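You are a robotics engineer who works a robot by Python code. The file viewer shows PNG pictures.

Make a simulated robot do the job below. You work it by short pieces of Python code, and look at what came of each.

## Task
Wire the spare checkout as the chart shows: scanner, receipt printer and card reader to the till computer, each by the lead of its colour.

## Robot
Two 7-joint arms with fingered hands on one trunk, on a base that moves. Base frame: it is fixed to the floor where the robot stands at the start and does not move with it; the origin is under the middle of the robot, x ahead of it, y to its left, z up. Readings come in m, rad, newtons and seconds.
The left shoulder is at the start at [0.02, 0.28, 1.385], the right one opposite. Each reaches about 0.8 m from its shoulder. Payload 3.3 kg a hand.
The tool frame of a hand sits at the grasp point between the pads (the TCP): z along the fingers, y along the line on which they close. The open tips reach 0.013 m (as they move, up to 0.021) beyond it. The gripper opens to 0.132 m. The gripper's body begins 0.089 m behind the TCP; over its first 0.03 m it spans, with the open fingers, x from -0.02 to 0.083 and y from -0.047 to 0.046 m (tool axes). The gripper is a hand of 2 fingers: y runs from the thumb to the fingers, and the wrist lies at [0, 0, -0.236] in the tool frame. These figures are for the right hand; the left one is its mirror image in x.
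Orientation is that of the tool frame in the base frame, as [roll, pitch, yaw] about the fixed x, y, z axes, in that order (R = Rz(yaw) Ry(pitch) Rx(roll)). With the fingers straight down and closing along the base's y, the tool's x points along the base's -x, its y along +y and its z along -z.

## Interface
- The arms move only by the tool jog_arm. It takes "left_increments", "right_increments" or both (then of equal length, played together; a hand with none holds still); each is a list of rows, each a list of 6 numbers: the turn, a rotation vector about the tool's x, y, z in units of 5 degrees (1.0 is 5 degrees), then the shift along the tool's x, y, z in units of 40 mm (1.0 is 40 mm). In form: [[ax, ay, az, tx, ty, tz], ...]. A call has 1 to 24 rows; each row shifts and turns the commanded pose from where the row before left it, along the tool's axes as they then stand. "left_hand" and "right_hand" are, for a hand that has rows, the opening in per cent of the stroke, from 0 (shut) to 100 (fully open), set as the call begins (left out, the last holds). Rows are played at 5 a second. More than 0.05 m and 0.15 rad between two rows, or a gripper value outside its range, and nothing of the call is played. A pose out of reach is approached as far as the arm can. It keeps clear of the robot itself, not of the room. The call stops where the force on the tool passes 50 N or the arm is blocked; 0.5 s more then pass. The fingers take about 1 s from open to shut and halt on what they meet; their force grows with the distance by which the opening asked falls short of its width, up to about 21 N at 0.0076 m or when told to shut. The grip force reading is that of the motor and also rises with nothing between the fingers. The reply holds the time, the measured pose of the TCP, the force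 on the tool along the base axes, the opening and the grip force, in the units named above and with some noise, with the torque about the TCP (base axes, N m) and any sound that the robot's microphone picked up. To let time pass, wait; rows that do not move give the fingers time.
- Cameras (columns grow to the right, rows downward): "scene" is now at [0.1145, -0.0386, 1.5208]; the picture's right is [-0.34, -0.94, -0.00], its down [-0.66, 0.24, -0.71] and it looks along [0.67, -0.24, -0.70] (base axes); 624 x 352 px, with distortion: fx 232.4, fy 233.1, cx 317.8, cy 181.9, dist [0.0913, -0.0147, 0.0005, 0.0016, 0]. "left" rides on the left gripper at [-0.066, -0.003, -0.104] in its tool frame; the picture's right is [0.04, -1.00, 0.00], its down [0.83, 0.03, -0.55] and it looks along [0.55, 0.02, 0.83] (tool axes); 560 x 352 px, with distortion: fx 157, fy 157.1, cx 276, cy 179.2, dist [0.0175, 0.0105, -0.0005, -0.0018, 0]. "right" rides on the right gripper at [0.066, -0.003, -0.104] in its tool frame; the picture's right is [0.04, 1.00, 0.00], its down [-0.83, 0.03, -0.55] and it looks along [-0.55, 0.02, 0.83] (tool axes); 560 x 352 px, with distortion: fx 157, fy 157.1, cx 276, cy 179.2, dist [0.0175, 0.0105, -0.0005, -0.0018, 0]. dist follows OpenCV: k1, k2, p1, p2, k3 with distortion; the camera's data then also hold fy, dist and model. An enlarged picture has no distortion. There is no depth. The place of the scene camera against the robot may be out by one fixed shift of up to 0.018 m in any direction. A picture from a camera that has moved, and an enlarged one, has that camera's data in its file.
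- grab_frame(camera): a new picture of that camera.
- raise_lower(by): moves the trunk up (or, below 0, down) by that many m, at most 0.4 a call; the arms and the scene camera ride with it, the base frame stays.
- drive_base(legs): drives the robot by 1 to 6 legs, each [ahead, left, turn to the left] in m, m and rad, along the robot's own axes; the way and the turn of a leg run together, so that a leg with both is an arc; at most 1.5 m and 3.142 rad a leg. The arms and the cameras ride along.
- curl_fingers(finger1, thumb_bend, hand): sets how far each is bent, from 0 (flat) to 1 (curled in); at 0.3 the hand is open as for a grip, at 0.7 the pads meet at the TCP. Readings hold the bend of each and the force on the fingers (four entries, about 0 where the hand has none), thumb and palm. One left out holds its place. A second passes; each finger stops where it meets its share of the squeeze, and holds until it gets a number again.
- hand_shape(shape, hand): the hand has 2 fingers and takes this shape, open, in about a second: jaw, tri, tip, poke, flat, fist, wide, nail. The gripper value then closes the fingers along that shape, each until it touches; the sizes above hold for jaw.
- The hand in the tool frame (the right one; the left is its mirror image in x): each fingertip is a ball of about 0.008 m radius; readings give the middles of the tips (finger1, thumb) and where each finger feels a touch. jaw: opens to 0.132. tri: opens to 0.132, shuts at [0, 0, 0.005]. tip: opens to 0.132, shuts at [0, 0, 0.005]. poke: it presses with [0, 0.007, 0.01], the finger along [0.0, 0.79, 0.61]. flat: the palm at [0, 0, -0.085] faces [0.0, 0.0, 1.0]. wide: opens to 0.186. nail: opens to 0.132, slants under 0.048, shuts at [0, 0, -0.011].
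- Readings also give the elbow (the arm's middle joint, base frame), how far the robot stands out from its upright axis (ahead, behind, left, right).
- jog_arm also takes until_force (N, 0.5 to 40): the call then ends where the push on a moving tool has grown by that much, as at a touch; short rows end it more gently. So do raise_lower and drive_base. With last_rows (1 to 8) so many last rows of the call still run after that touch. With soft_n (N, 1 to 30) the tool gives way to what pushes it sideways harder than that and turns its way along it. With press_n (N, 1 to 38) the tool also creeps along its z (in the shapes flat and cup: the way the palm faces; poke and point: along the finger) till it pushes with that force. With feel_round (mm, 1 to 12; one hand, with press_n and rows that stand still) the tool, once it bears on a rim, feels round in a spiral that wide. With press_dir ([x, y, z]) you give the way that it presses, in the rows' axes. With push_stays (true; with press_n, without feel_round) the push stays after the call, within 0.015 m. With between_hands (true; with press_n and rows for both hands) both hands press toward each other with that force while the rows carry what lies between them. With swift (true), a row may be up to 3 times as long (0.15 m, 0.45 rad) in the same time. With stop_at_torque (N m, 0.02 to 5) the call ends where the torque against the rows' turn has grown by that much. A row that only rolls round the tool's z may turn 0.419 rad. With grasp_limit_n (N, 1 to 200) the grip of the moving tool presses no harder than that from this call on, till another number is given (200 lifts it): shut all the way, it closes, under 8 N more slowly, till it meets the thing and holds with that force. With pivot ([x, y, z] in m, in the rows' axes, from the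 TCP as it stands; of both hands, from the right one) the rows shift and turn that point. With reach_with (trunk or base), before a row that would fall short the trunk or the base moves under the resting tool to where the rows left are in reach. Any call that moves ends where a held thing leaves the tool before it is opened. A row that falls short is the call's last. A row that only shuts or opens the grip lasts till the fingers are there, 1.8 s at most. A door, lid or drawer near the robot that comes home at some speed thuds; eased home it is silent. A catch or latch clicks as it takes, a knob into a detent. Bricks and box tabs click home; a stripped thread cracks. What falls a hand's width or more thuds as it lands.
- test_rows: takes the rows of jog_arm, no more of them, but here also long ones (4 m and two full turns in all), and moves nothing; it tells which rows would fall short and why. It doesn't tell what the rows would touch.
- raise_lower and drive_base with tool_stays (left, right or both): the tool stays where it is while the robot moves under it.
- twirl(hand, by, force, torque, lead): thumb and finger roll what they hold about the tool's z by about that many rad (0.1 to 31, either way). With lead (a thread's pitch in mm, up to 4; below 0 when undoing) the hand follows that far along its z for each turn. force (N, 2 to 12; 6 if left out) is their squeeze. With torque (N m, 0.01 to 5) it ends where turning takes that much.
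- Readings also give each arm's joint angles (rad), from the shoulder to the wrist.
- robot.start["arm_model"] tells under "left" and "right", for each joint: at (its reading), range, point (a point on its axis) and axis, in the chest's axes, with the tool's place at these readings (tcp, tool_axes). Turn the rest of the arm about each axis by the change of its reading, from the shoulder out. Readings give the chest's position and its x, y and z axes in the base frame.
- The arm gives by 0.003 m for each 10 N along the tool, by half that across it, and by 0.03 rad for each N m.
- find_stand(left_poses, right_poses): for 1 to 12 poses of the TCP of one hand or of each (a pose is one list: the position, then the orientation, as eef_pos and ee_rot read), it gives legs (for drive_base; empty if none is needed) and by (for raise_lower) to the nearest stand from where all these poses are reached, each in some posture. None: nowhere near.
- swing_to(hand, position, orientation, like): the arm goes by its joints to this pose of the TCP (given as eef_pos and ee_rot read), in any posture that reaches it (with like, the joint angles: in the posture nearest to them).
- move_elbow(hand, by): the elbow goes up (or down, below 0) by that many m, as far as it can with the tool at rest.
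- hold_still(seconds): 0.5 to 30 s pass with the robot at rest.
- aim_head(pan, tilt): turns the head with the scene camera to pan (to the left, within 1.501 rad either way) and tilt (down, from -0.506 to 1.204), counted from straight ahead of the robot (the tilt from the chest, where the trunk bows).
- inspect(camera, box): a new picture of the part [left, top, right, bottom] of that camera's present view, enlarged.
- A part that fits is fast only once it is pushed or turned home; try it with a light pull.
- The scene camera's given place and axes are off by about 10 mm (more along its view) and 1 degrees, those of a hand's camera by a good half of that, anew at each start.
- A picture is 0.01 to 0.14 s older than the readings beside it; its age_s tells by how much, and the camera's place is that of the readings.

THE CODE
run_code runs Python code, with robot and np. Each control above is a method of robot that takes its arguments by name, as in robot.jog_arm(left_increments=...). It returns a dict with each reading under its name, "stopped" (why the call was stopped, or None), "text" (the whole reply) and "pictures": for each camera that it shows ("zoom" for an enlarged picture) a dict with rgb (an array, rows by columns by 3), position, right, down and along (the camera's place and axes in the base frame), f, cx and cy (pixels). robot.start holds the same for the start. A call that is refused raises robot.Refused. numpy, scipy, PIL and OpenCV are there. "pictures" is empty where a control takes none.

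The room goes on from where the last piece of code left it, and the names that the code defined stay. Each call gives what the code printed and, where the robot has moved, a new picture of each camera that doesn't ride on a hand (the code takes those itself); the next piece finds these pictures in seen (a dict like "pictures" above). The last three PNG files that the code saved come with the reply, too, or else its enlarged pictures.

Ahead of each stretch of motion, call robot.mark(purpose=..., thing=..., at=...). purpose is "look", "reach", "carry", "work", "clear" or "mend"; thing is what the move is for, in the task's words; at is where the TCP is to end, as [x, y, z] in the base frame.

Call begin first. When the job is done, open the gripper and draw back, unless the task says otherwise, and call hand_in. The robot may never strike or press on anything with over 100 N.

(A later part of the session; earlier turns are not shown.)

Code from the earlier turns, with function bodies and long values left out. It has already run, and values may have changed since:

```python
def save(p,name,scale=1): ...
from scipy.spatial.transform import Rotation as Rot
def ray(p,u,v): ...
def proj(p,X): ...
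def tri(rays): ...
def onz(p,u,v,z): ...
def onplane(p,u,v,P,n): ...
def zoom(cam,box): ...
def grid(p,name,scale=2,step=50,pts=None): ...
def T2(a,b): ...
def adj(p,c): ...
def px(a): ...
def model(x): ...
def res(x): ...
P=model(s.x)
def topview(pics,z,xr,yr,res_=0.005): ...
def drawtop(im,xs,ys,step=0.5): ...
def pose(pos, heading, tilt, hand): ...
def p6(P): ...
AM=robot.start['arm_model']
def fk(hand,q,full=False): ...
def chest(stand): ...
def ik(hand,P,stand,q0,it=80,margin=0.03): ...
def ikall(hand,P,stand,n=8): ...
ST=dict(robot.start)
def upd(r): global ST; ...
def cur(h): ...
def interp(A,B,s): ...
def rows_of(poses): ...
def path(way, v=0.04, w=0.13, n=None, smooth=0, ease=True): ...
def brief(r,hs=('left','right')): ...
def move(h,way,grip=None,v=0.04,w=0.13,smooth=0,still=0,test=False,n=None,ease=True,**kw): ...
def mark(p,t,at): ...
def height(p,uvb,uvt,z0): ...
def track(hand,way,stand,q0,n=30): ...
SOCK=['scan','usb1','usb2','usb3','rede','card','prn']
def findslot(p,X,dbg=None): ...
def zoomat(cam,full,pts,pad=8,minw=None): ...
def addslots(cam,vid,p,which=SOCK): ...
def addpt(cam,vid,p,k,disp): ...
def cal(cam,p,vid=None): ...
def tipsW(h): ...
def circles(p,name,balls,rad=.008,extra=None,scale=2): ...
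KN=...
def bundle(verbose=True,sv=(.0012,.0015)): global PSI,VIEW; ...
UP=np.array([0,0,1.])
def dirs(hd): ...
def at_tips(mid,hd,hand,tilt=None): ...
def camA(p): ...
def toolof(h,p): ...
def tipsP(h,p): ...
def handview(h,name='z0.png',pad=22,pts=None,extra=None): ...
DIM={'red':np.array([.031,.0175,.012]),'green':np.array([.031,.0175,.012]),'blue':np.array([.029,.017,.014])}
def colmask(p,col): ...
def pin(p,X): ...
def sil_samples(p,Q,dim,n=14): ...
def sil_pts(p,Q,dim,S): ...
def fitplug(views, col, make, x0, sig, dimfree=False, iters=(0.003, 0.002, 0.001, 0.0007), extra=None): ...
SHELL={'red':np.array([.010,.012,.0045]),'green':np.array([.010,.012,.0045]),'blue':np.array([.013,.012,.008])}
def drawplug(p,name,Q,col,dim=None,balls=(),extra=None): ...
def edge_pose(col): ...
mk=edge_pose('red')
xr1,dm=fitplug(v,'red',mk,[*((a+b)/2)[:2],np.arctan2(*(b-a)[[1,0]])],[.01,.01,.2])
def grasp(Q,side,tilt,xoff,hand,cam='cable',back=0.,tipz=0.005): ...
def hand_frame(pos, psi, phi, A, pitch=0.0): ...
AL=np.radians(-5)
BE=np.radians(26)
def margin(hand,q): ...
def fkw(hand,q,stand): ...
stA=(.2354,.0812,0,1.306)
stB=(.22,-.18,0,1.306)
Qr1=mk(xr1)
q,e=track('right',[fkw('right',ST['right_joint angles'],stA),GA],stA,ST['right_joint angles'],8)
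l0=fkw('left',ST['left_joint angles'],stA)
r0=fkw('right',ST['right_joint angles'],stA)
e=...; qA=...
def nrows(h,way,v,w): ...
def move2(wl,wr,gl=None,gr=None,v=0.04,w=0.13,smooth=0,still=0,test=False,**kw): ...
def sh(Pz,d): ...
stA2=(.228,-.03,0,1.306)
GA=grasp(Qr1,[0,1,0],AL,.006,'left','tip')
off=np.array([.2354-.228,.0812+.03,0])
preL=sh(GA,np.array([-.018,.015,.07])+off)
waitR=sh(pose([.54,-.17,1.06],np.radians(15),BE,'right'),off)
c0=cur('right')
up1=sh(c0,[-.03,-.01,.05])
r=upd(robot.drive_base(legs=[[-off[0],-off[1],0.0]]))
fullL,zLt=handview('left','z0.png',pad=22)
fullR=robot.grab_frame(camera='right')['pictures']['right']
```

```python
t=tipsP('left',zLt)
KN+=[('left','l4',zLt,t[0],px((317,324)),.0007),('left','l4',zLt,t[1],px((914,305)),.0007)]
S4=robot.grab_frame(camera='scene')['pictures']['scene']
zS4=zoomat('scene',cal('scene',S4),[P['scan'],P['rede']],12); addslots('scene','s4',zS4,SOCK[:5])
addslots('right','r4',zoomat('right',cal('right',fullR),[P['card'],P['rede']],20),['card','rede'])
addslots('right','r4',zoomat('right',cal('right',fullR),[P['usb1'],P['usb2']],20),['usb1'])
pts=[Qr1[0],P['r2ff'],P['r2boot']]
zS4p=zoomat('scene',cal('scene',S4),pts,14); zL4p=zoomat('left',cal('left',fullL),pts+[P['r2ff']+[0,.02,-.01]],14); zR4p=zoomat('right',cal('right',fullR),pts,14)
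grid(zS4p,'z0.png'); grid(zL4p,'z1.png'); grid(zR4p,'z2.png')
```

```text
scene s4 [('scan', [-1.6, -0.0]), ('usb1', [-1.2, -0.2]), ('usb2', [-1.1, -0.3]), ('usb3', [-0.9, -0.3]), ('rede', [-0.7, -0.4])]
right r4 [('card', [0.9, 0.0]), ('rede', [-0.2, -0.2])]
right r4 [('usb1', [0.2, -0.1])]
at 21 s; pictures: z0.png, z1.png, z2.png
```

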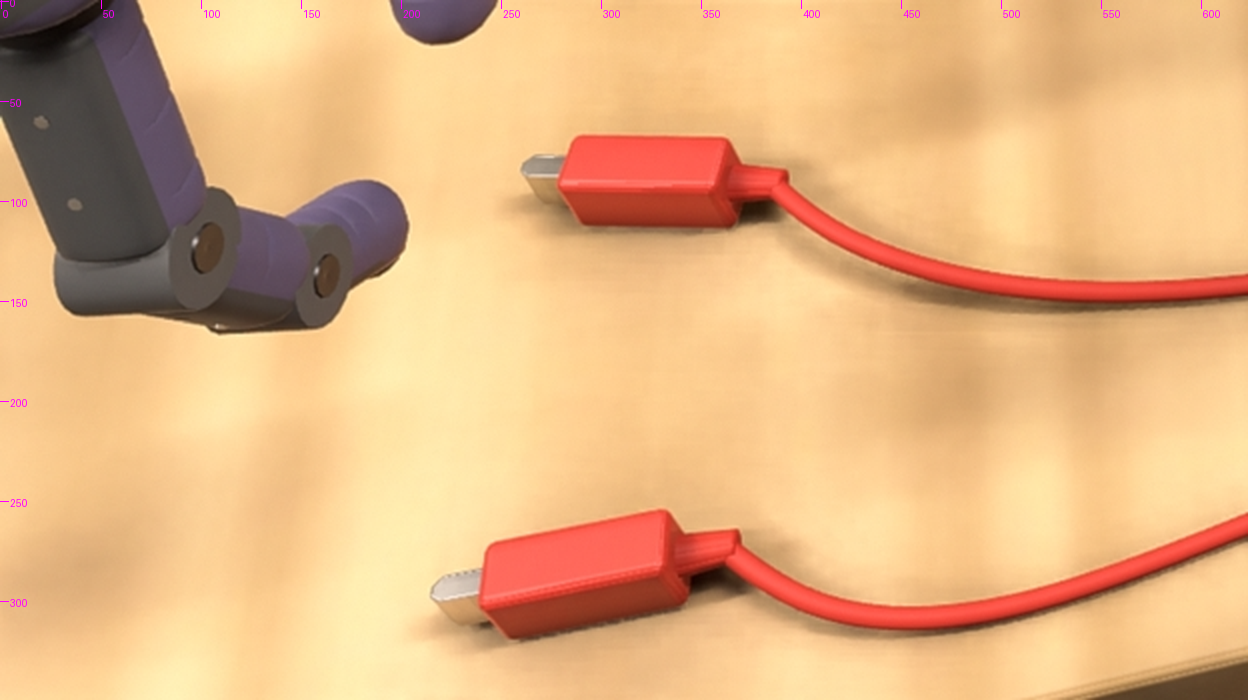

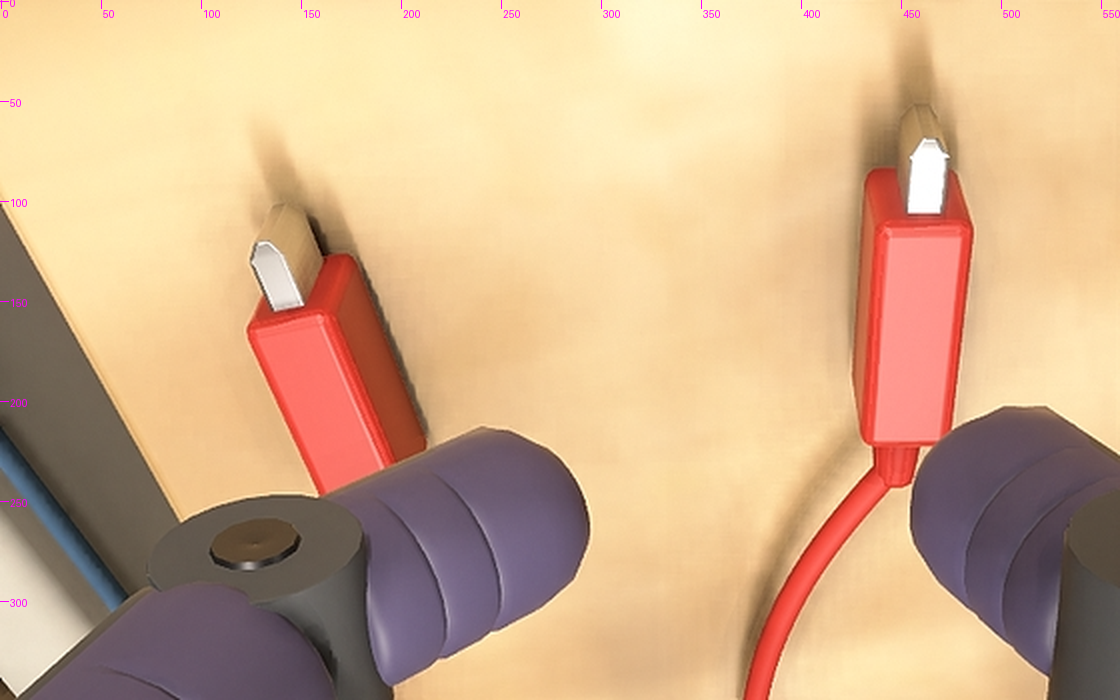

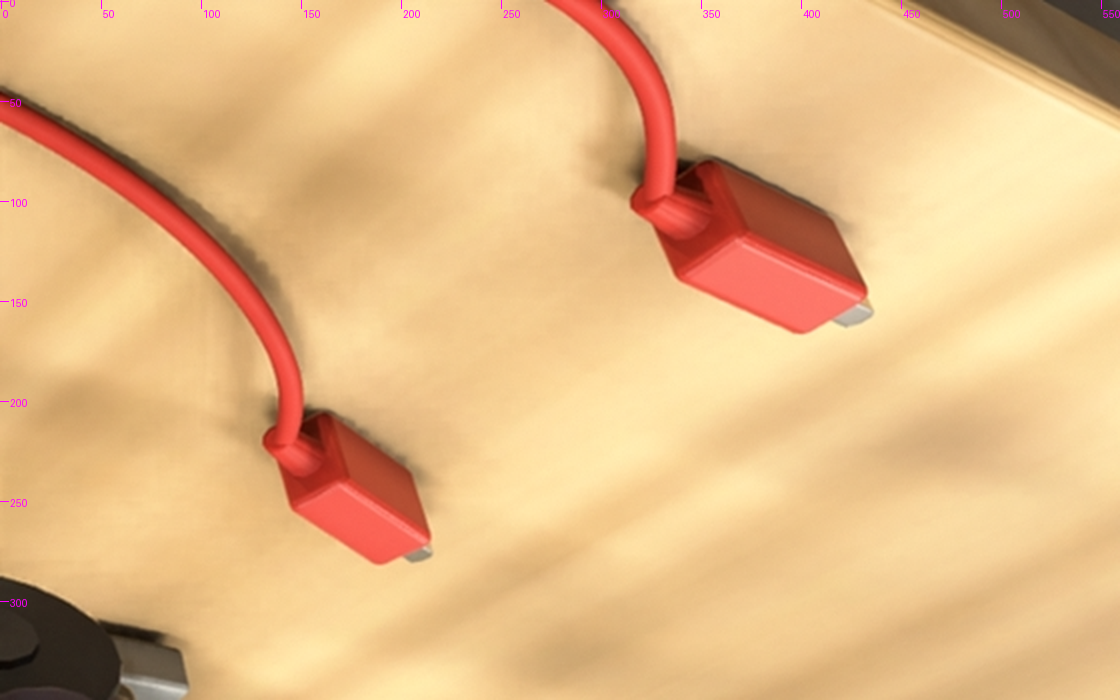

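```python
for k,a,b,c in [('a_ff',(575,138),(969,226),(380,562)),('a_rf',(727,139),(948,441),(293,506)),('a_rn',(713,193),(866,441),(343,480)),('a_fn',(560,186),(878,226),(429,541)),('b_ff',(488,546),(328,314),(803,331)),('b_fn',(482,606),(250,329),(865,293))]:
    addpt('scene','s4',zS4p,k,a); addpt('left','l4',zL4p,k,b); addpt('right','r4',zR4p,k,c)
bundle()
v=[cal('left',zL4p,'l4'),cal('scene',zS4p,'s4'),cal('right',zR4p,'r4')]
x,dm=fitplug(v,'red',mk,[*xr1,0],[.01,.01,.2,.003],dimfree=True)
xr1,_=fitplug(v[:1],'red',mk,xr1,[.01,.01,.2]); drawplug(v[0],'z0.png',mk(xr1),'red',balls=tipsP('left',zL4p))
```

```text
cost 23.6 n 83 psi -0.0069 sd [0.0036 0.0007 0.0007 0.0006 0.0006]
scene [-0.009   0.0086  0.0218  0.0122  0.004  -0.0209] sd [0.0021 0.003  0.0013 0.0046 0.0031 0.0029]
right [ 0.0048 -0.0018  0.0022 -0.0037  0.0087  0.0034] sd [0.0007 0.0007 0.0008 0.0022 0.0019 0.0025]
left [-0.0039  0.003  -0.0059  0.0007 -0.0005  0.0021] sd [0.0011 0.0011 0.0013 0.0065 0.0058 0.0057]
scan [0.7277 0.0157 0.9491]
usb1 [ 0.7269 -0.1007  0.9491]
usb2 [ 0.7264 -0.1668  0.9491]
usb3 [ 0.726  -0.233   0.9491]
rede [ 0.7255 -0.2991  0.9491]
card [ 0.7247 -0.4101  0.9491]
prn [ 0.7237 -0.5554  0.9491]
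a_ff [0.6729 0.0793 0.9165]
a_fn [0.6633 0.0826 0.9165]
a_rf [0.6629 0.0509 0.9163]
a_rn [0.6529 0.0542 0.9158]
b1boot [ 1.0531 -0.2296  0.9071]
b_ff [0.5962 0.0955 0.9162]
b_fn [0.5861 0.0968 0.9159]
r1boot [0.6268 0.0501 0.9083]
r2bf [0.5863 0.0966 0.9012]
r2boot [0.5867 0.0552 0.9084]
r2br [0.582  0.0663 0.9017]
r2ff [0.5973 0.0955 0.9165]
r2fn [0.5868 0.0967 0.9167]
r2rf [0.5934 0.065  0.9167]
r2rn [0.5826 0.0658 0.9171]
fit [ 0.663   0.0667  1.2213 -0.0003] dim [0.0317 0.0178 0.0115] pts [64, 72, 70] med err mm 0.111
fit [0.663  0.0665 1.2257] dim [0.03  0.018 0.012] pts [62] med err mm 0.145
at 21 s; pictures: z0.png
```

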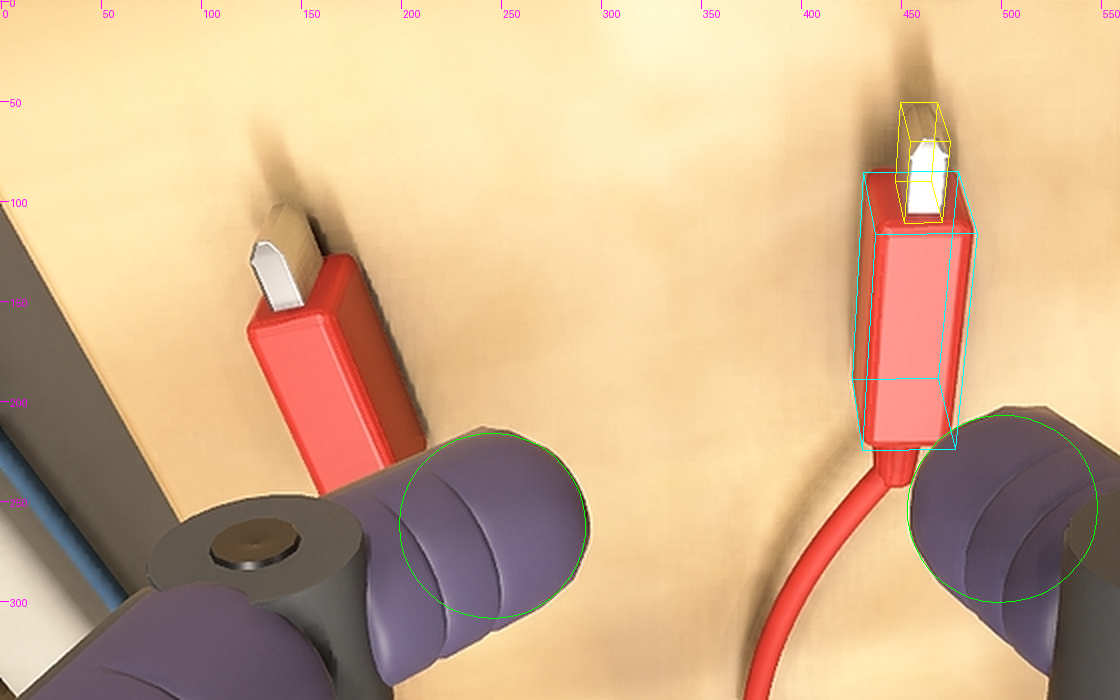

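```python
DIM['red']=np.array([.032,.018,.0115]); DIM['green']=DIM['red'].copy()
Qr1=mk(xr1); f,l=dirs(xr1[2])
GA=sh(grasp(Qr1,[0,1,0],AL,.006,'left','tip'),l*.0015+UP*.0015)
mark('reach','red plug',GA[0])
r=move('left',[sh(GA,UP*.025+l*.002),GA],v=.02,smooth=10,still=1); brief(r,['left']); print(GA[0])
fullL,z=handview('left','z0.png',pad=25)
x,_=fitplug([cal('left',z)],'red',mk,xr1,[.01,.01,.2]); t=tipsP('left',z); Q=mk(x); print([Q[1].T@(a-Q[0]) for a in t]); drawplug(cal('left',z),'z0.png',Q,'red',balls=t)
```

```text
t 23.6 stopped None base [0.2225, -0.0311, -0.002] chest z 1.3045
left pos [0.6648, 0.0712, 0.9156] rot [3.139, -0.085, -1.919] F [-0.5, 0.6, -1.1] w 0.0283 gf 0.1 
   q [1.616, 0.017, -2.096, 1.145, -1.035, 0.304, -0.723] elbow [0.5386, 0.2293, 1.3043]
  NOTE ["left joints allow a turn about the tool's z of: [2.618, -4.014]"]
[0.6637 0.0731 0.9155]
fit [0.663  0.066  1.2202] dim [0.032  0.018  0.0115] pts [63] med err mm 0.168
[array([ 0.0028,  0.0019, -0.0217]), array([0.003 , 0.0022, 0.022 ])]
at 24 s; pictures: scene, z0.png
```

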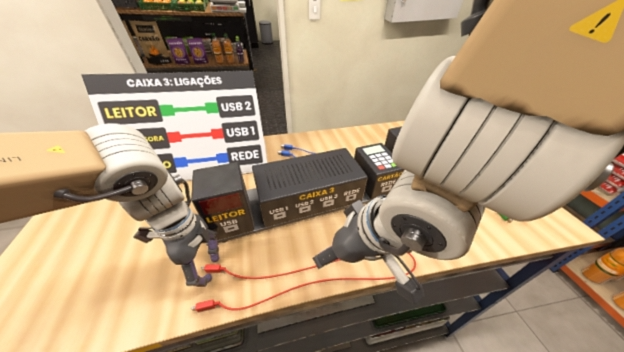

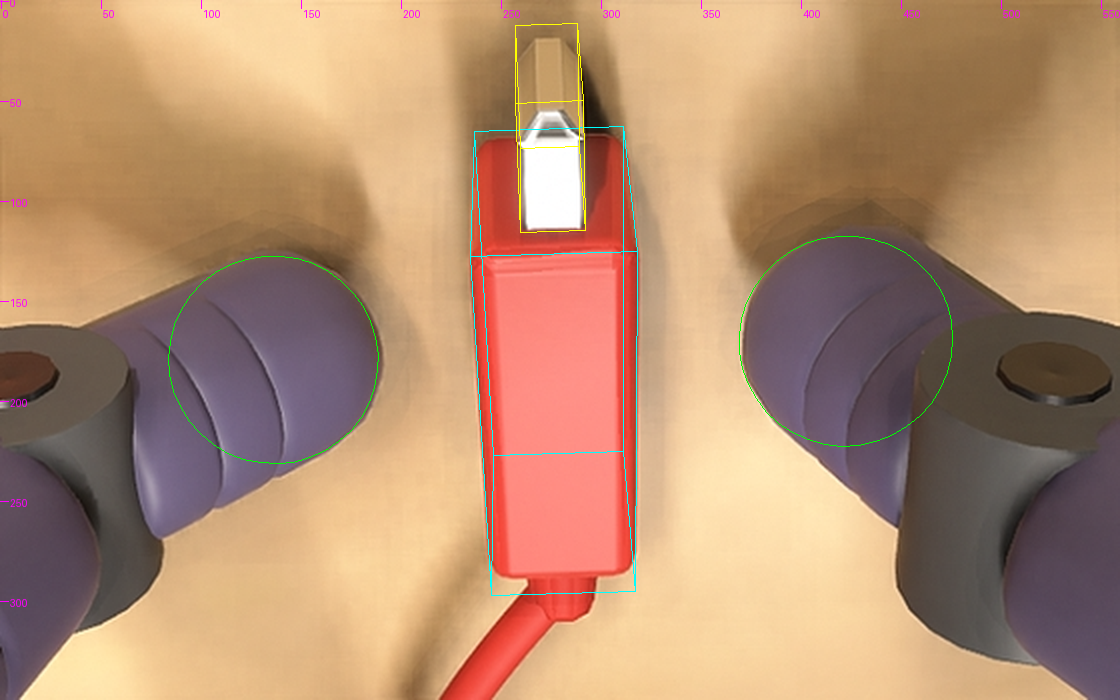

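```python
c0=cur('left'); G1=sh(c0,f*.003-UP*.001)
mark('reach','red plug',G1[0])
r=move('left',[G1],grip=0,n=1,still=3,grasp_limit_n=14); brief(r,['left']); print(r['left_finger forces'],r['left_fingertips'])
fullL,z=handview('left',None,pad=25)
def free_pose(Q0):
    def make(x): return Q0[0]+Q0[1]@x[:3],Q0[1]@Rot.from_rotvec(x[3:6]).as_matrix()
    return make
x,_=fitplug([cal('left',z)],'red',mk,xr1,[.01,.01,.2]); Q=mk(x); T=toolof('left',z)
INH={'left':(T[1].T@(Q[0]-T[0]),T[1].T@Q[1])}; print(INH,[Q[1].T@(a-Q[0]) for a in tipsP('left',z)])
def held(h,T=None):
    T=T or cur(h); return T[0]+T[1]@INH[h][0],T[1]@INH[h][1]
def tool_for(h,Q):
    R_=Q[1]@INH[h][1].T; return Q[0]-R_@INH[h][0],R_
HO,sB=hand_frame([.59,-.02,1.02],np.radians(15),np.radians(70),'left')
a=tool_for('left',HO); b=grasp(HO,sB,BE,-.006,'right',back=.055)
wl=[sh(cur('left'),[-.012,0,.04]),a]
move2(wl,[b],test=True,smooth=20)
```

```text
t 24.9 stopped None base [0.2225, -0.0311, -0.002] chest z 1.3045
left pos [0.666, 0.0739, 0.9146] rot [3.139, -0.085, -1.919] F [0.7, 0.8, 0.1] w 0.0081 gf 14.0 
   q [1.614, 0.026, -2.1, 1.148, -1.031, 0.3, -0.728] elbow [0.5356, 0.2377, 1.3031]
  NOTE ['left_mean force: [0.0, -0.24, 1.31]', 'left_touch: [[0.0004, 0.008, 0.0051], [0.0003, -0.0051, 0.0054]]', 'right_mean force: [-0.08, -0.08, 0.09]', "left joints allow a turn about the tool's z of: [2.618, -4.014]"]
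[6.8, 0.1, 0.1, 0.1, 7.0, 0.1] [[0.0001, 0.0124, 0.0046], [0.0002, -0.0109, 0.0049]]
fit [0.6608 0.0663 1.2217] dim [0.032  0.018  0.0115] pts [62] med err mm 0.175
{'left': (array([0.0067, 0.0012, 0.0064]), array([[-0.9961,  0.0883,  0.0009],
       [-0.0007,  0.0018, -1.    ],
       [-0.0883, -0.9961, -0.0017]]))} [array([ 0.0067,  0.0012, -0.0112]), array([0.0066, 0.0009, 0.0121])]
14 rows: every row is in reach
left fingertips at the last pose, as now bent (base frame): [[0.595, -0.014, 1.01], [0.596, -0.021, 1.032]]
right fingertips at the last pose, as now bent (base frame): [[0.56, -0.02, 1.075], [0.573, -0.068, 1.057]]
at 25 s; pictures: scene, 108_zoom.png
```

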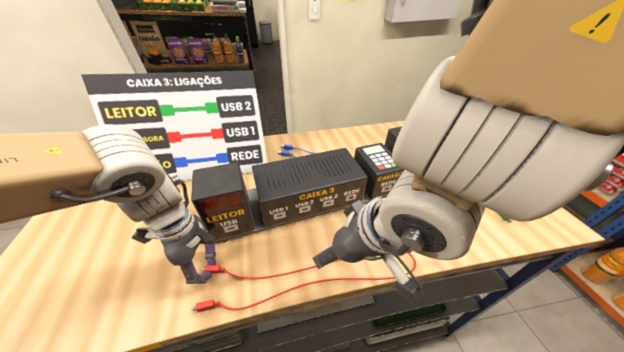

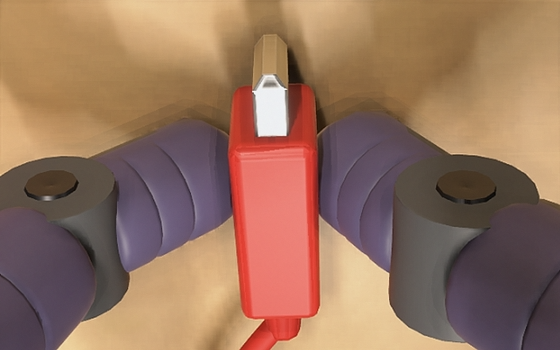

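```python
HO,sB=hand_frame([.63,-.01,1.01],np.radians(35),np.radians(70),'left')
a=tool_for('left',HO); b=grasp(HO,sB,BE,-.006,'right',back=.05)
wl=[sh(cur('left'),[-.012,0,.035]),a]
move2(wl,[b],test=True,smooth=20)
mark('carry','red plug',a[0])
r=move2(wl,[b],gr=28,smooth=20,still=1); brief(r); print(a[0],b[0])
fullL,zl=handview('left',None,pad=30); fullR,zr_=handview('right',None,pad=20,pts=[held('left')[0]])
S_=robot.grab_frame(camera='scene')['pictures']['scene']; zs_=zoomat('scene',cal('scene',S_),[held('left')[0]],50)
Qh=held('left',toolof('left',zl))
drawplug(cal('left',zl),'z0.png',Qh,'red'); drawplug(cal('right',zr_),'z1.png',Qh,'red',balls=tipsP('right',zr_)); drawplug(cal('scene',zs_),'z2.png',Qh,'red')
```

```text
13 rows: every row is in reach
left fingertips at the last pose, as now bent (base frame): [[0.632, -0.003, 1.0], [0.636, -0.008, 1.023]]
right fingertips at the last pose, as now bent (base frame): [[0.603, -0.018, 1.061], [0.631, -0.059, 1.043]]
t 28.8 stopped None base [0.2225, -0.0311, -0.002] chest z 1.3048
left pos [0.6315, -0.0028, 1.0128] rot [-1.918, -0.035, -2.611] F [0.5, -0.3, -0.4] w 0.0093 gf 14.0 
   q [1.225, 0.721, -2.018, 2.002, 0.298, -0.293, -1.99] elbow [0.4627, 0.4251, 1.212]
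right pos [0.6174, -0.0414, 1.0563] rot [2.757, 0.423, -2.697] F [0.0, -0.1, 0.3] w 0.0358 gf 0.0 
   q [2.066, 0.241, -2.222, 1.946, -0.412, 0.014, 1.176] elbow [0.5055, -0.3581, 1.426]
  NOTE ['left_touch: [[0.0005, 0.0078, 0.0034], [-0.0004, -0.0043, 0.004]]', "left joints allow a turn about the tool's z of: [1.047, -5.236]", "right joints allow a turn about the tool's z of: [1.92, -4.189]"]
[ 0.6331 -0.0018  1.0131] [ 0.615  -0.0411  1.0565]
at 29 s; pictures: scene, z0.png, z1.png, z2.png
```

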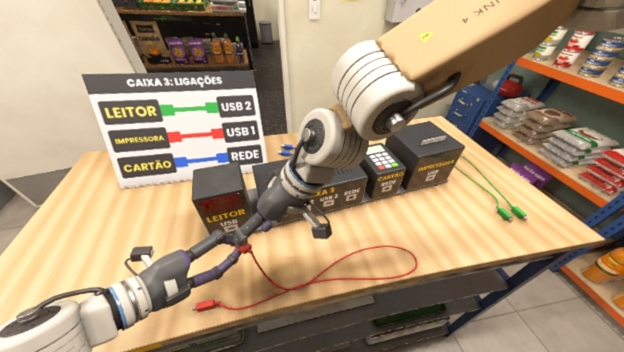

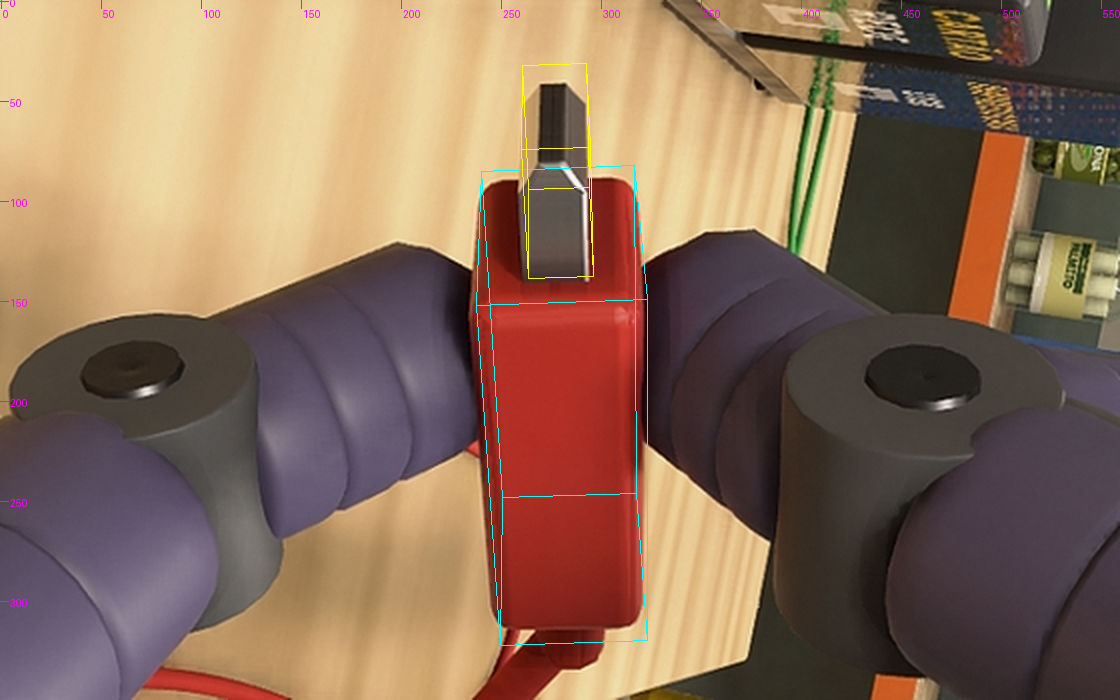

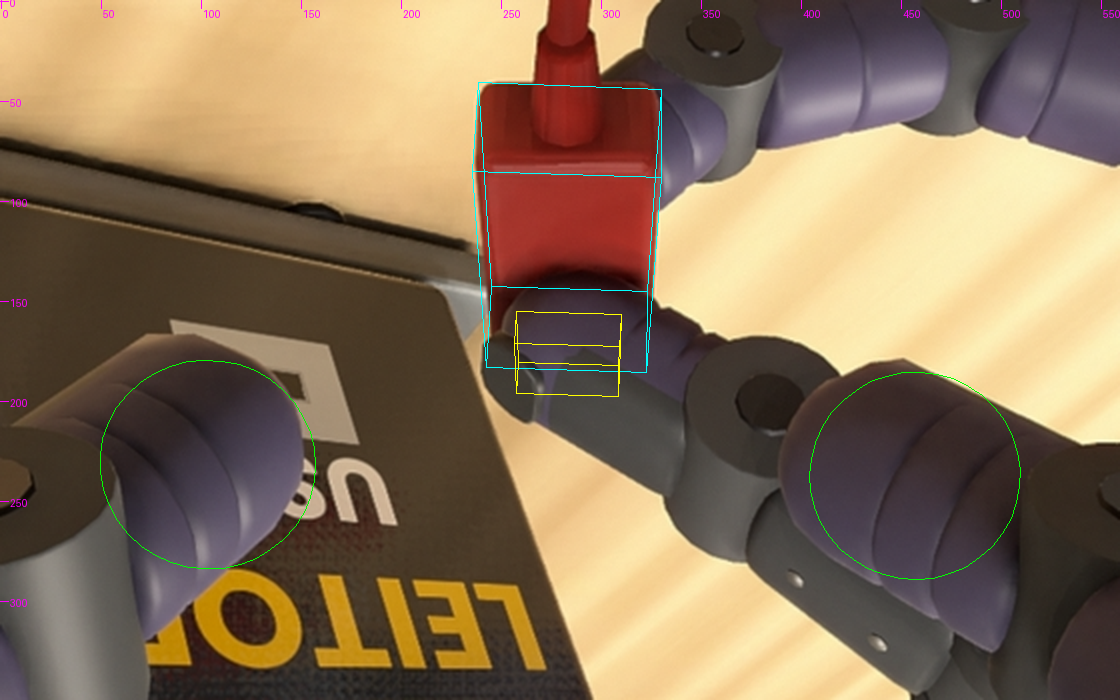

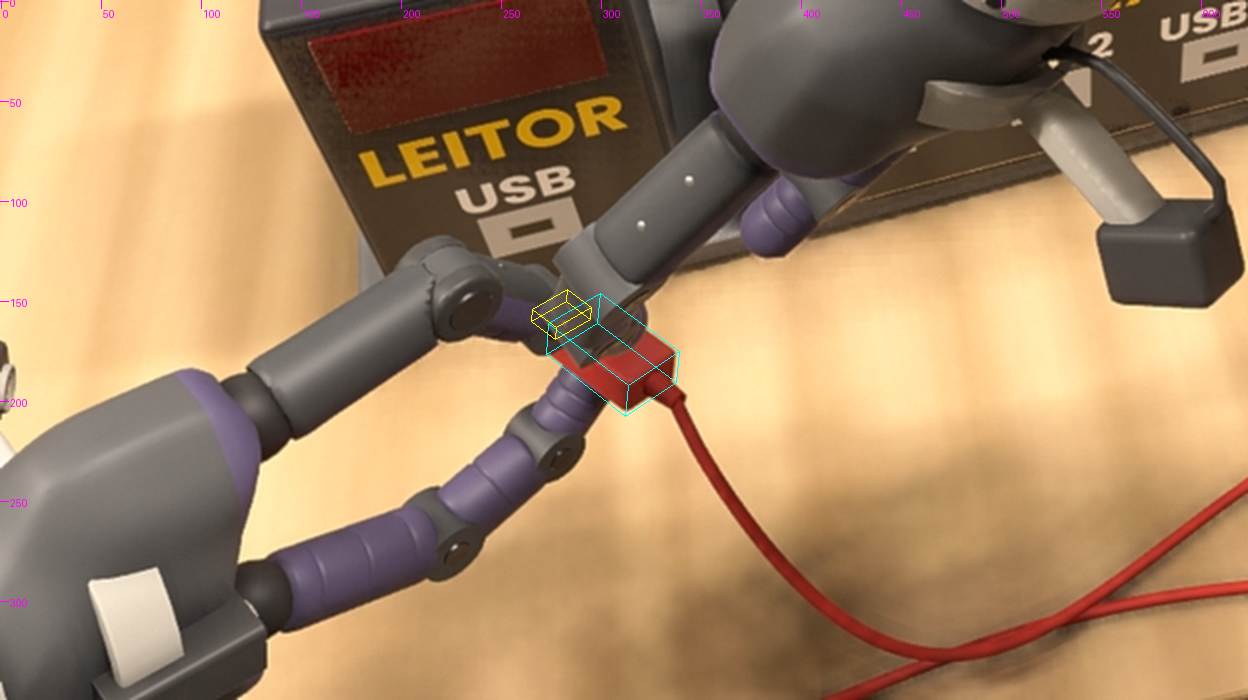

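```python
print(ST['right_fingertips'])
mkf=free_pose(Qh)
x,_=fitplug([cal('right',zr_),cal('left',zl),cal('scene',zs_)],'red',mkf,np.zeros(6),[.003]*3+[.05]*3); Qh2=mkf(x)
b=grasp(Qh2,sB,BE,-.006,'right')
mark('reach','red plug',b[0])
r=move('right',[b],v=.014,still=2); brief(r,['right']); print(b[0])
def inhand_views(A,B,col,names=('z0.png','z1.png','z2.png'),Q0=None):
    _,za=handview(A,None,pad=30); Q0=Q0 or held(A,toolof(A,za)); _,zb=handview(B,None,pad=24,pts=[Q0[0]+Q0[1][:,0]*-.02])
    m=free_pose(Q0); x,_=fitplug([cal(A,za),cal(B,zb)],col,m,np.zeros(6),[.003]*3+[.04]*3); Q=m(x)
    drawplug(cal(A,za),names[0],Q,col,balls=tipsP(B,zb)); drawplug(cal(B,zb),names[1],Q,col,balls=tipsP(B,zb))
    print('B tips in plug frame',[Q[1].T@(a-Q[0]) for a in tipsP(B,zb)])
    return Q,za,zb
Q,za,zb_=inhand_views('left','right','red')
```

```text
[[0.001, 0.0271, 0.0042], [-0.0002, -0.027, 0.0046]]
fit [ 0.0011  0.0003 -0.0002 -0.0082 -0.0119  0.0146] dim [0.032  0.018  0.0115] pts [49, 55, 34] med err mm 0.09
t 30.4 stopped None base [0.2225, -0.0311, -0.002] chest z 1.3041
right pos [0.6231, -0.0156, 1.0126] rot [2.771, 0.442, -2.67] F [0.9, 0.2, 0.5] w 0.0358 gf 0.0 
   q [1.89, 0.169, -2.175, 1.827, -0.447, -0.072, 1.084] elbow [0.5254, -0.3332, 1.3791]
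  NOTE ['left_mean force: [-0.08, 0.01, -0.08]', 'left_touch: [[0.0001, 0.0082, 0.0044], [0.0001, -0.0041, 0.0035]]', 'right_mean force: [-0.02, 0.09, -0.33]', "right joints allow a turn about the tool's z of: [2.094, -4.189]"]
[ 0.6252 -0.0162  1.0127]
fit [ 0.0012 -0.0012 -0.0004  0.0122 -0.0217  0.0231] dim [0.032  0.018  0.0115] pts [56, 55] med err mm 0.122
B tips in plug frame [array([-0.0082,  0.0287, -0.0005]), array([-0.007 , -0.0254,  0.001 ])]
at 30 s; pictures: scene, z0.png, z1.png
```

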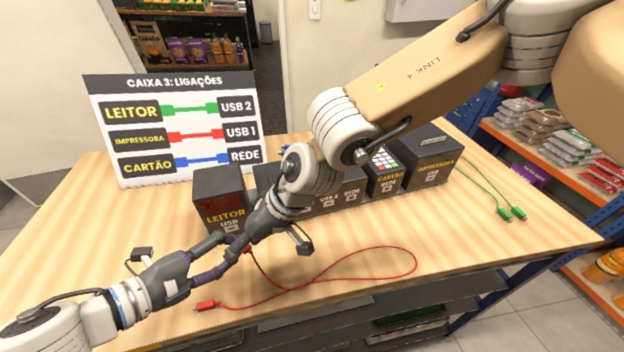

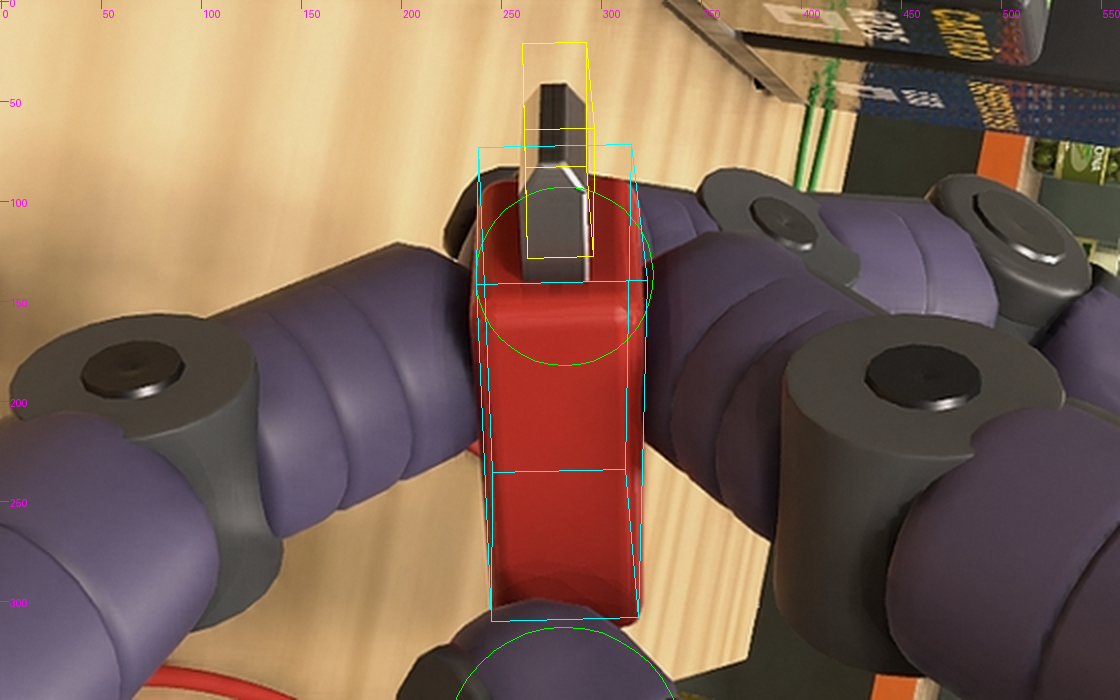

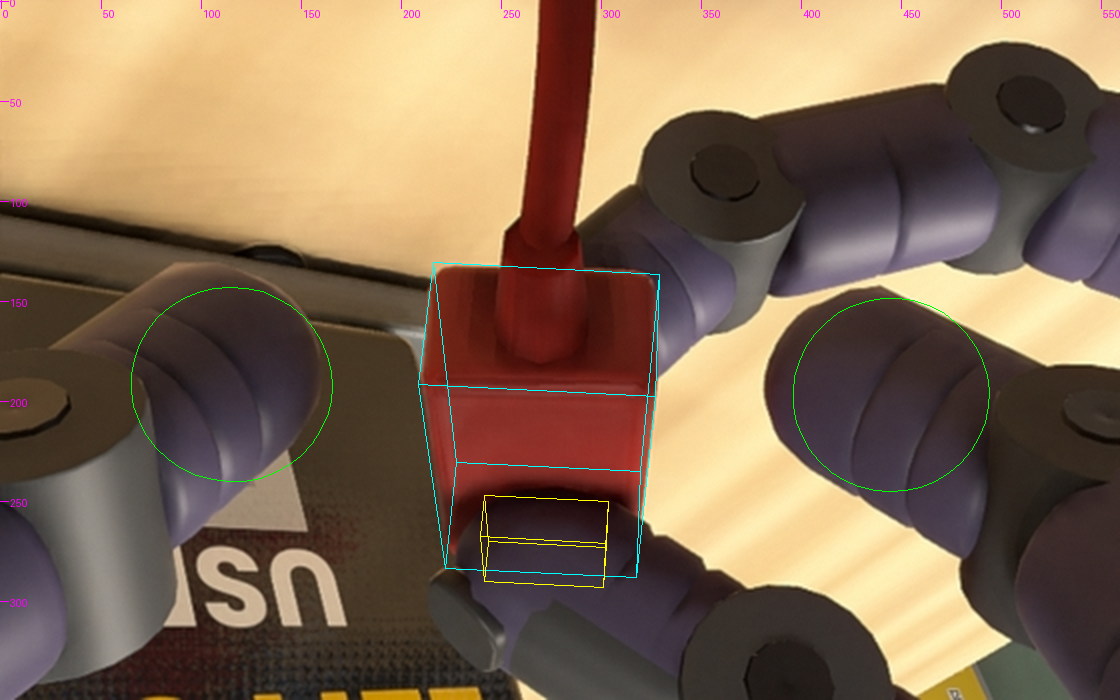

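```python
Z6=[[0.]*6]
mark('reach','red plug',cur('right')[0])
r=upd(robot.jog_arm(right_increments=Z6*2,right_hand=0,grasp_limit_n=200)); brief(r); print(r['right_finger forces'],r['right_fingertips'])
assert 0.010<r['right_width']<0.02
Qw=held('left')
c0=cur('left'); out=sh(c0,-c0[1][:,2]*.07+Qw[1][:,0]*.012)
mark('clear','red plug',out[0])
r=upd(robot.jog_arm(left_increments=Z6*1,left_hand=21)); print(r['left_width'])
r=move('left',[out],v=.025,still=1); brief(r); print(r['right_finger forces'],r['right_fingertips'])
T=cur('right'); INH['right']=(T[1].T@(Qw[0]-T[0]),T[1].T@Qw[1]); print(INH['right'])
_,zb_=handview('right',None,pad=26); Q0=held('right',toolof('right',zb_))
fl=robot.grab_frame(camera='left')['pictures']['left']; za=zoomat('left',cal('left',fl),[Q0[0]],30)
m=free_pose(Q0); x,_=fitplug([cal('right',zb_),cal('left',za)],'red',m,np.zeros(6),[.003]*3+[.05]*3); Q=m(x)
drawplug(cal('right',zb_),'z0.png',Q,'red',balls=tipsP('right',zb_)); drawplug(cal('left',za),'z1.png',Q,'red',balls=tipsP('right',zb_))
```

```text
t 32.0 stopped None base [0.2225, -0.0311, -0.002] chest z 1.3041
left pos [0.6311, -0.0024, 1.0135] rot [-1.918, -0.035, -2.611] F [-0.1, -0.9, 0.8] w 0.0093 gf 14.3 
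   q [1.239, 0.717, -2.04, 2.002, 0.314, -0.293, -1.984] elbow [0.465, 0.4218, 1.215]
right pos [0.6233, -0.0156, 1.0123] rot [2.771, 0.442, -2.672] F [0.8, 0.3, -0.2] w 0.0142 gf 20.9 
   q [1.89, 0.169, -2.176, 1.827, -0.447, -0.072, 1.084] elbow [0.5254, -0.3332, 1.3791]
  NOTE ['left_mean force: [0.16, -0.04, -0.13]', 'left_touch: [[0.0, 0.0074, 0.0039], [0.0, -0.005, 0.0036]]', 'right_mean force: [0.18, -0.01, 0.0]', 'right_touch: [[-0.0004, 0.0099, 0.0056], [0.0, -0.0075, 0.0037]]', "right joints allow a turn about the tool's z of: [2.094, -4.189]"]
[17.9, 0.0, 0.0, 0.0, 18.4, 0.0] [[-0.0006, 0.0142, 0.0054], [-0.0003, -0.0138, 0.004]]
0.0293
t 34.2 stopped None base [0.2225, -0.0311, -0.002] chest z 1.3046
left pos [0.6089, 0.0625, 1.0381] rot [-1.916, -0.033, -2.608] F [-0.4, 0.5, 0.2] w 0.0287 gf 0.1 
   q [1.297, 0.984, -2.068, 2.176, 0.267, -0.199, -2.032] elbow [0.4173, 0.4762, 1.2443]
right pos [0.6231, -0.0155, 1.0126] rot [2.771, 0.442, -2.672] F [0.2, -0.6, 0.2] w 0.0142 gf 21.4 
   q [1.89, 0.171, -2.176, 1.827, -0.447, -0.07, 1.082] elbow [0.5254, -0.3332, 1.3791]
  NOTE ['right_touch: [[-0.0003, 0.0095, 0.0048], [0.0004, -0.0075, 0.0041]]', "left joints allow a turn about the tool's z of: [1.047, -5.061]"]
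[18.7, 0.0, 0.0, 0.1, 18.7, 0.0] [[-0.0006, 0.0142, 0.0054], [-0.0003, -0.0138, 0.004]]
(array([-0.005 ,  0.0002,  0.0052]), array([[-0.8928, -0.0249, -0.4498],
       [-0.021 ,  0.9997, -0.0136],
       [ 0.45  , -0.0027, -0.893 ]]))
fit [-0.0009 -0.0013  0.0006  0.0025 -0.0043  0.0226] dim [0.032  0.018  0.0115] pts [64, 43] med err mm 0.101
at 34 s; pictures: scene, z0.png, z1.png
```

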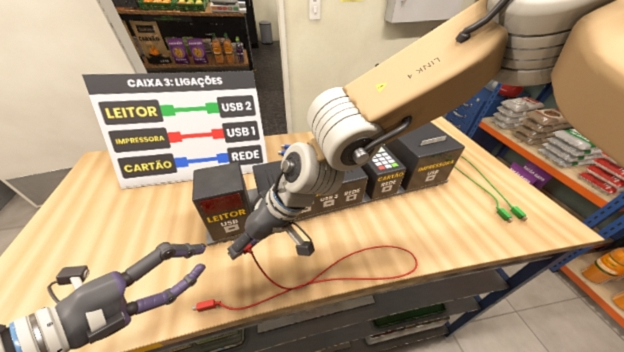

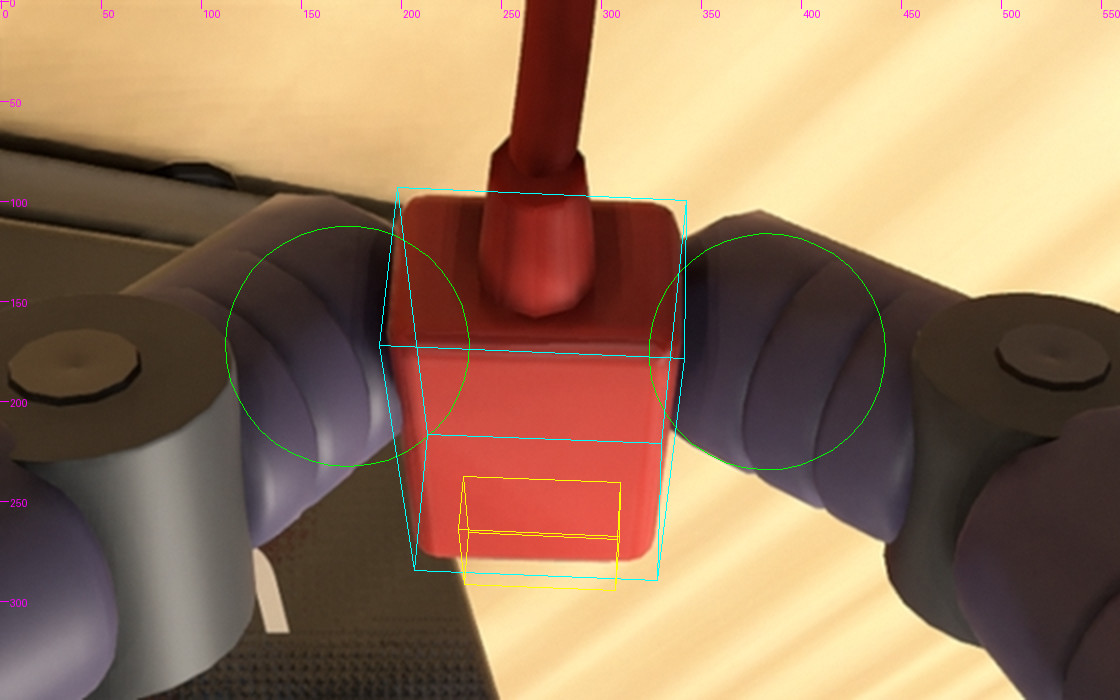

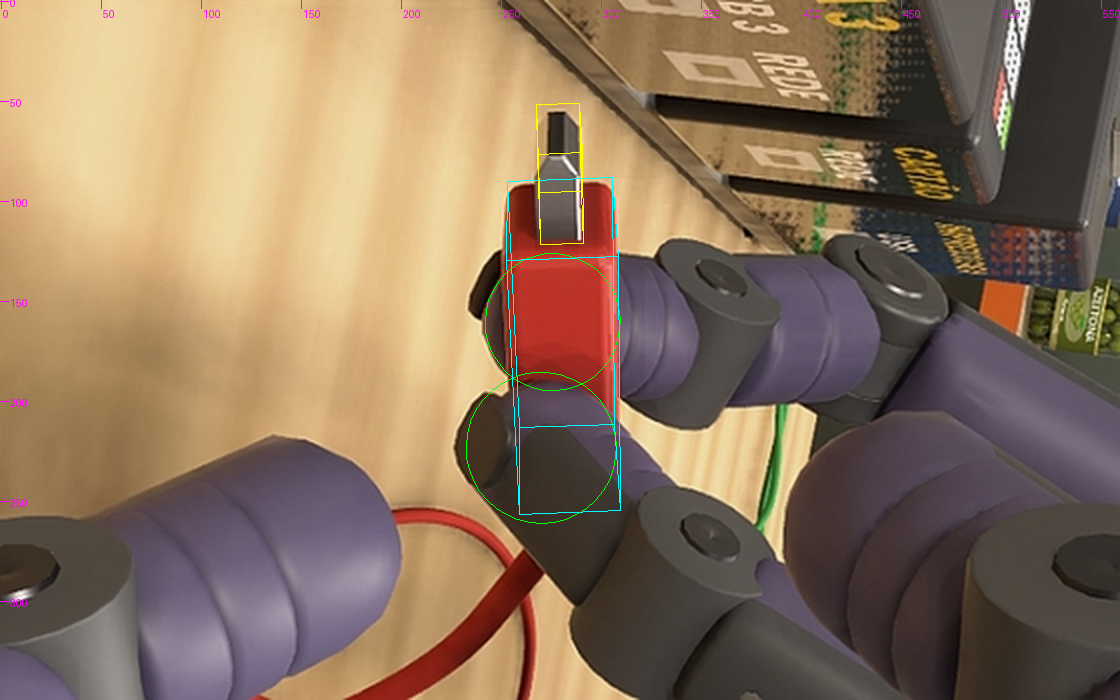

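```python
RR=0.0013
m=free_pose(Q); x,_=fitplug([cal('right',zb_)],'red',m,np.zeros(6),[.0007]*3+[.012]*3); Q=m(x); T=toolof('right',zb_)
INH['right']=(T[1].T@(Q[0]-T[0]),T[1].T@Q[1]); print(INH['right'])
def tiplen(col): return DIM[col][0]/2+SHELL[col][0]
def sock_frame(k,gap,col,B):
    f,l=dirs(PSI); R_=np.stack([f,l,UP],1) if B=='right' else np.stack([f,-l,-UP],1)
    return P[k]-f*(gap+tiplen(col)),R_
S_=robot.grab_frame(camera='scene')['pictures']['scene']; zs_=zoomat('scene',cal('scene',S_),[P['r2ff']],30)
xr2,_=fitplug([cal('scene',zs_)],'red',mk,[.589,.081,np.radians(82.5)],[.01,.01,.2]); drawplug(cal('scene',zs_),'z2.png',mk(xr2),'red')
GA=grasp(mk(xr2),[0,1,0],AL,.006,'left','tip'); preL=sh(GA,[0,.008,.06])
pre=tool_for('right',sock_frame('usb1',.010,'red','right'))
wr=[sh(interp(cur('right'),pre,.7),[-.012,0,0]),pre]; wl=[sh(interp(cur('left'),preL,.5),[0,.02,.015]),preL]
move2(wl,wr,test=True,smooth=20)
mark('carry','red plug to USB 1',pre[0])
r=move2(wl,wr,v=.03,smooth=20,still=2); brief(r); print(pre[0])
def sockview(h,k,col,name='z0.png',pad=16):
    full=robot.grab_frame(camera=h)['pictures'][h]; Q0=held(h,toolof(h,full))
    z=zoomat(h,cal(h,full),[P[k]+[0,0,.012],Q0[0]-Q0[1][:,0]*.018],pad); Q0=held(h,toolof(h,z))
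    drawplug(cal(h,z),name,Q0,col,extra=[P[k]+[0,a,b] for a,b in((0,0),(.007,.003),(-.007,.003),(.007,-.003),(-.007,-.003))])
    return full,z
fullR,z=sockview('right','usb1','red')
fl=robot.grab_frame(camera='left')['pictures']['left']; za=zoomat('left',cal('left',fl),[held('right')[0]],20); drawplug(cal('left',za),'z1.png',held('right'),'red',extra=[P['usb1']])
```

```text
fit [ 0.0011 -0.0003 -0.0011 -0.0282  0.0131 -0.0139] dim [0.032  0.018  0.0115] pts [77] med err mm 0.056
(array([-0.0049, -0.0014,  0.0058]), array([[-0.889 , -0.0054, -0.4578],
       [-0.0123,  0.9999,  0.0121],
       [ 0.4577,  0.0164, -0.889 ]]))
fit [0.5889 0.0811 1.4339] dim [0.032  0.018  0.0115] pts [72] med err mm 0.084
13 rows: every row is in reach
left fingertips at the last pose, as now bent (base frame): [[0.568, 0.098, 0.969], [0.613, 0.092, 0.969]]
right fingertips at the last pose, as now bent (base frame): [[0.686, -0.085, 0.948], [0.686, -0.113, 0.949]]
t 37.3 stopped None base [0.2225, -0.0311, -0.002] chest z 1.3059
left pos [0.59, 0.0951, 0.9739] rot [-3.141, -0.081, -1.711] F [0.1, -0.3, 0.0] w 0.0283 gf 0.0 
   q [1.833, 0.23, -2.072, 1.789, -1.009, 0.161, -0.162] elbow [0.5283, 0.2905, 1.3691]
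right pos [0.683, -0.0985, 0.9512] rot [3.121, 0.473, 3.135] F [-0.3, 0.0, 0.5] w 0.0142 gf 21.1 
   q [1.787, -0.089, -2.222, 1.623, -0.937, -0.298, 1.703] elbow [0.5294, -0.2642, 1.3511]
  NOTE ['left_mean force: [-0.2, -0.2, -0.33]', 'right_mean force: [0.21, -0.27, -0.03]', 'right_touch: [[-0.0002, 0.0104, 0.005], [-0.0002, -0.0083, 0.0038]]', "left joints allow a turn about the tool's z of: [2.967, -3.316]", "right joints allow a turn about the tool's z of: [1.571, -1.571]"]
[ 0.6838 -0.0991  0.9521]
at 37 s; pictures: scene, z2.png, z0.png, z1.png
```

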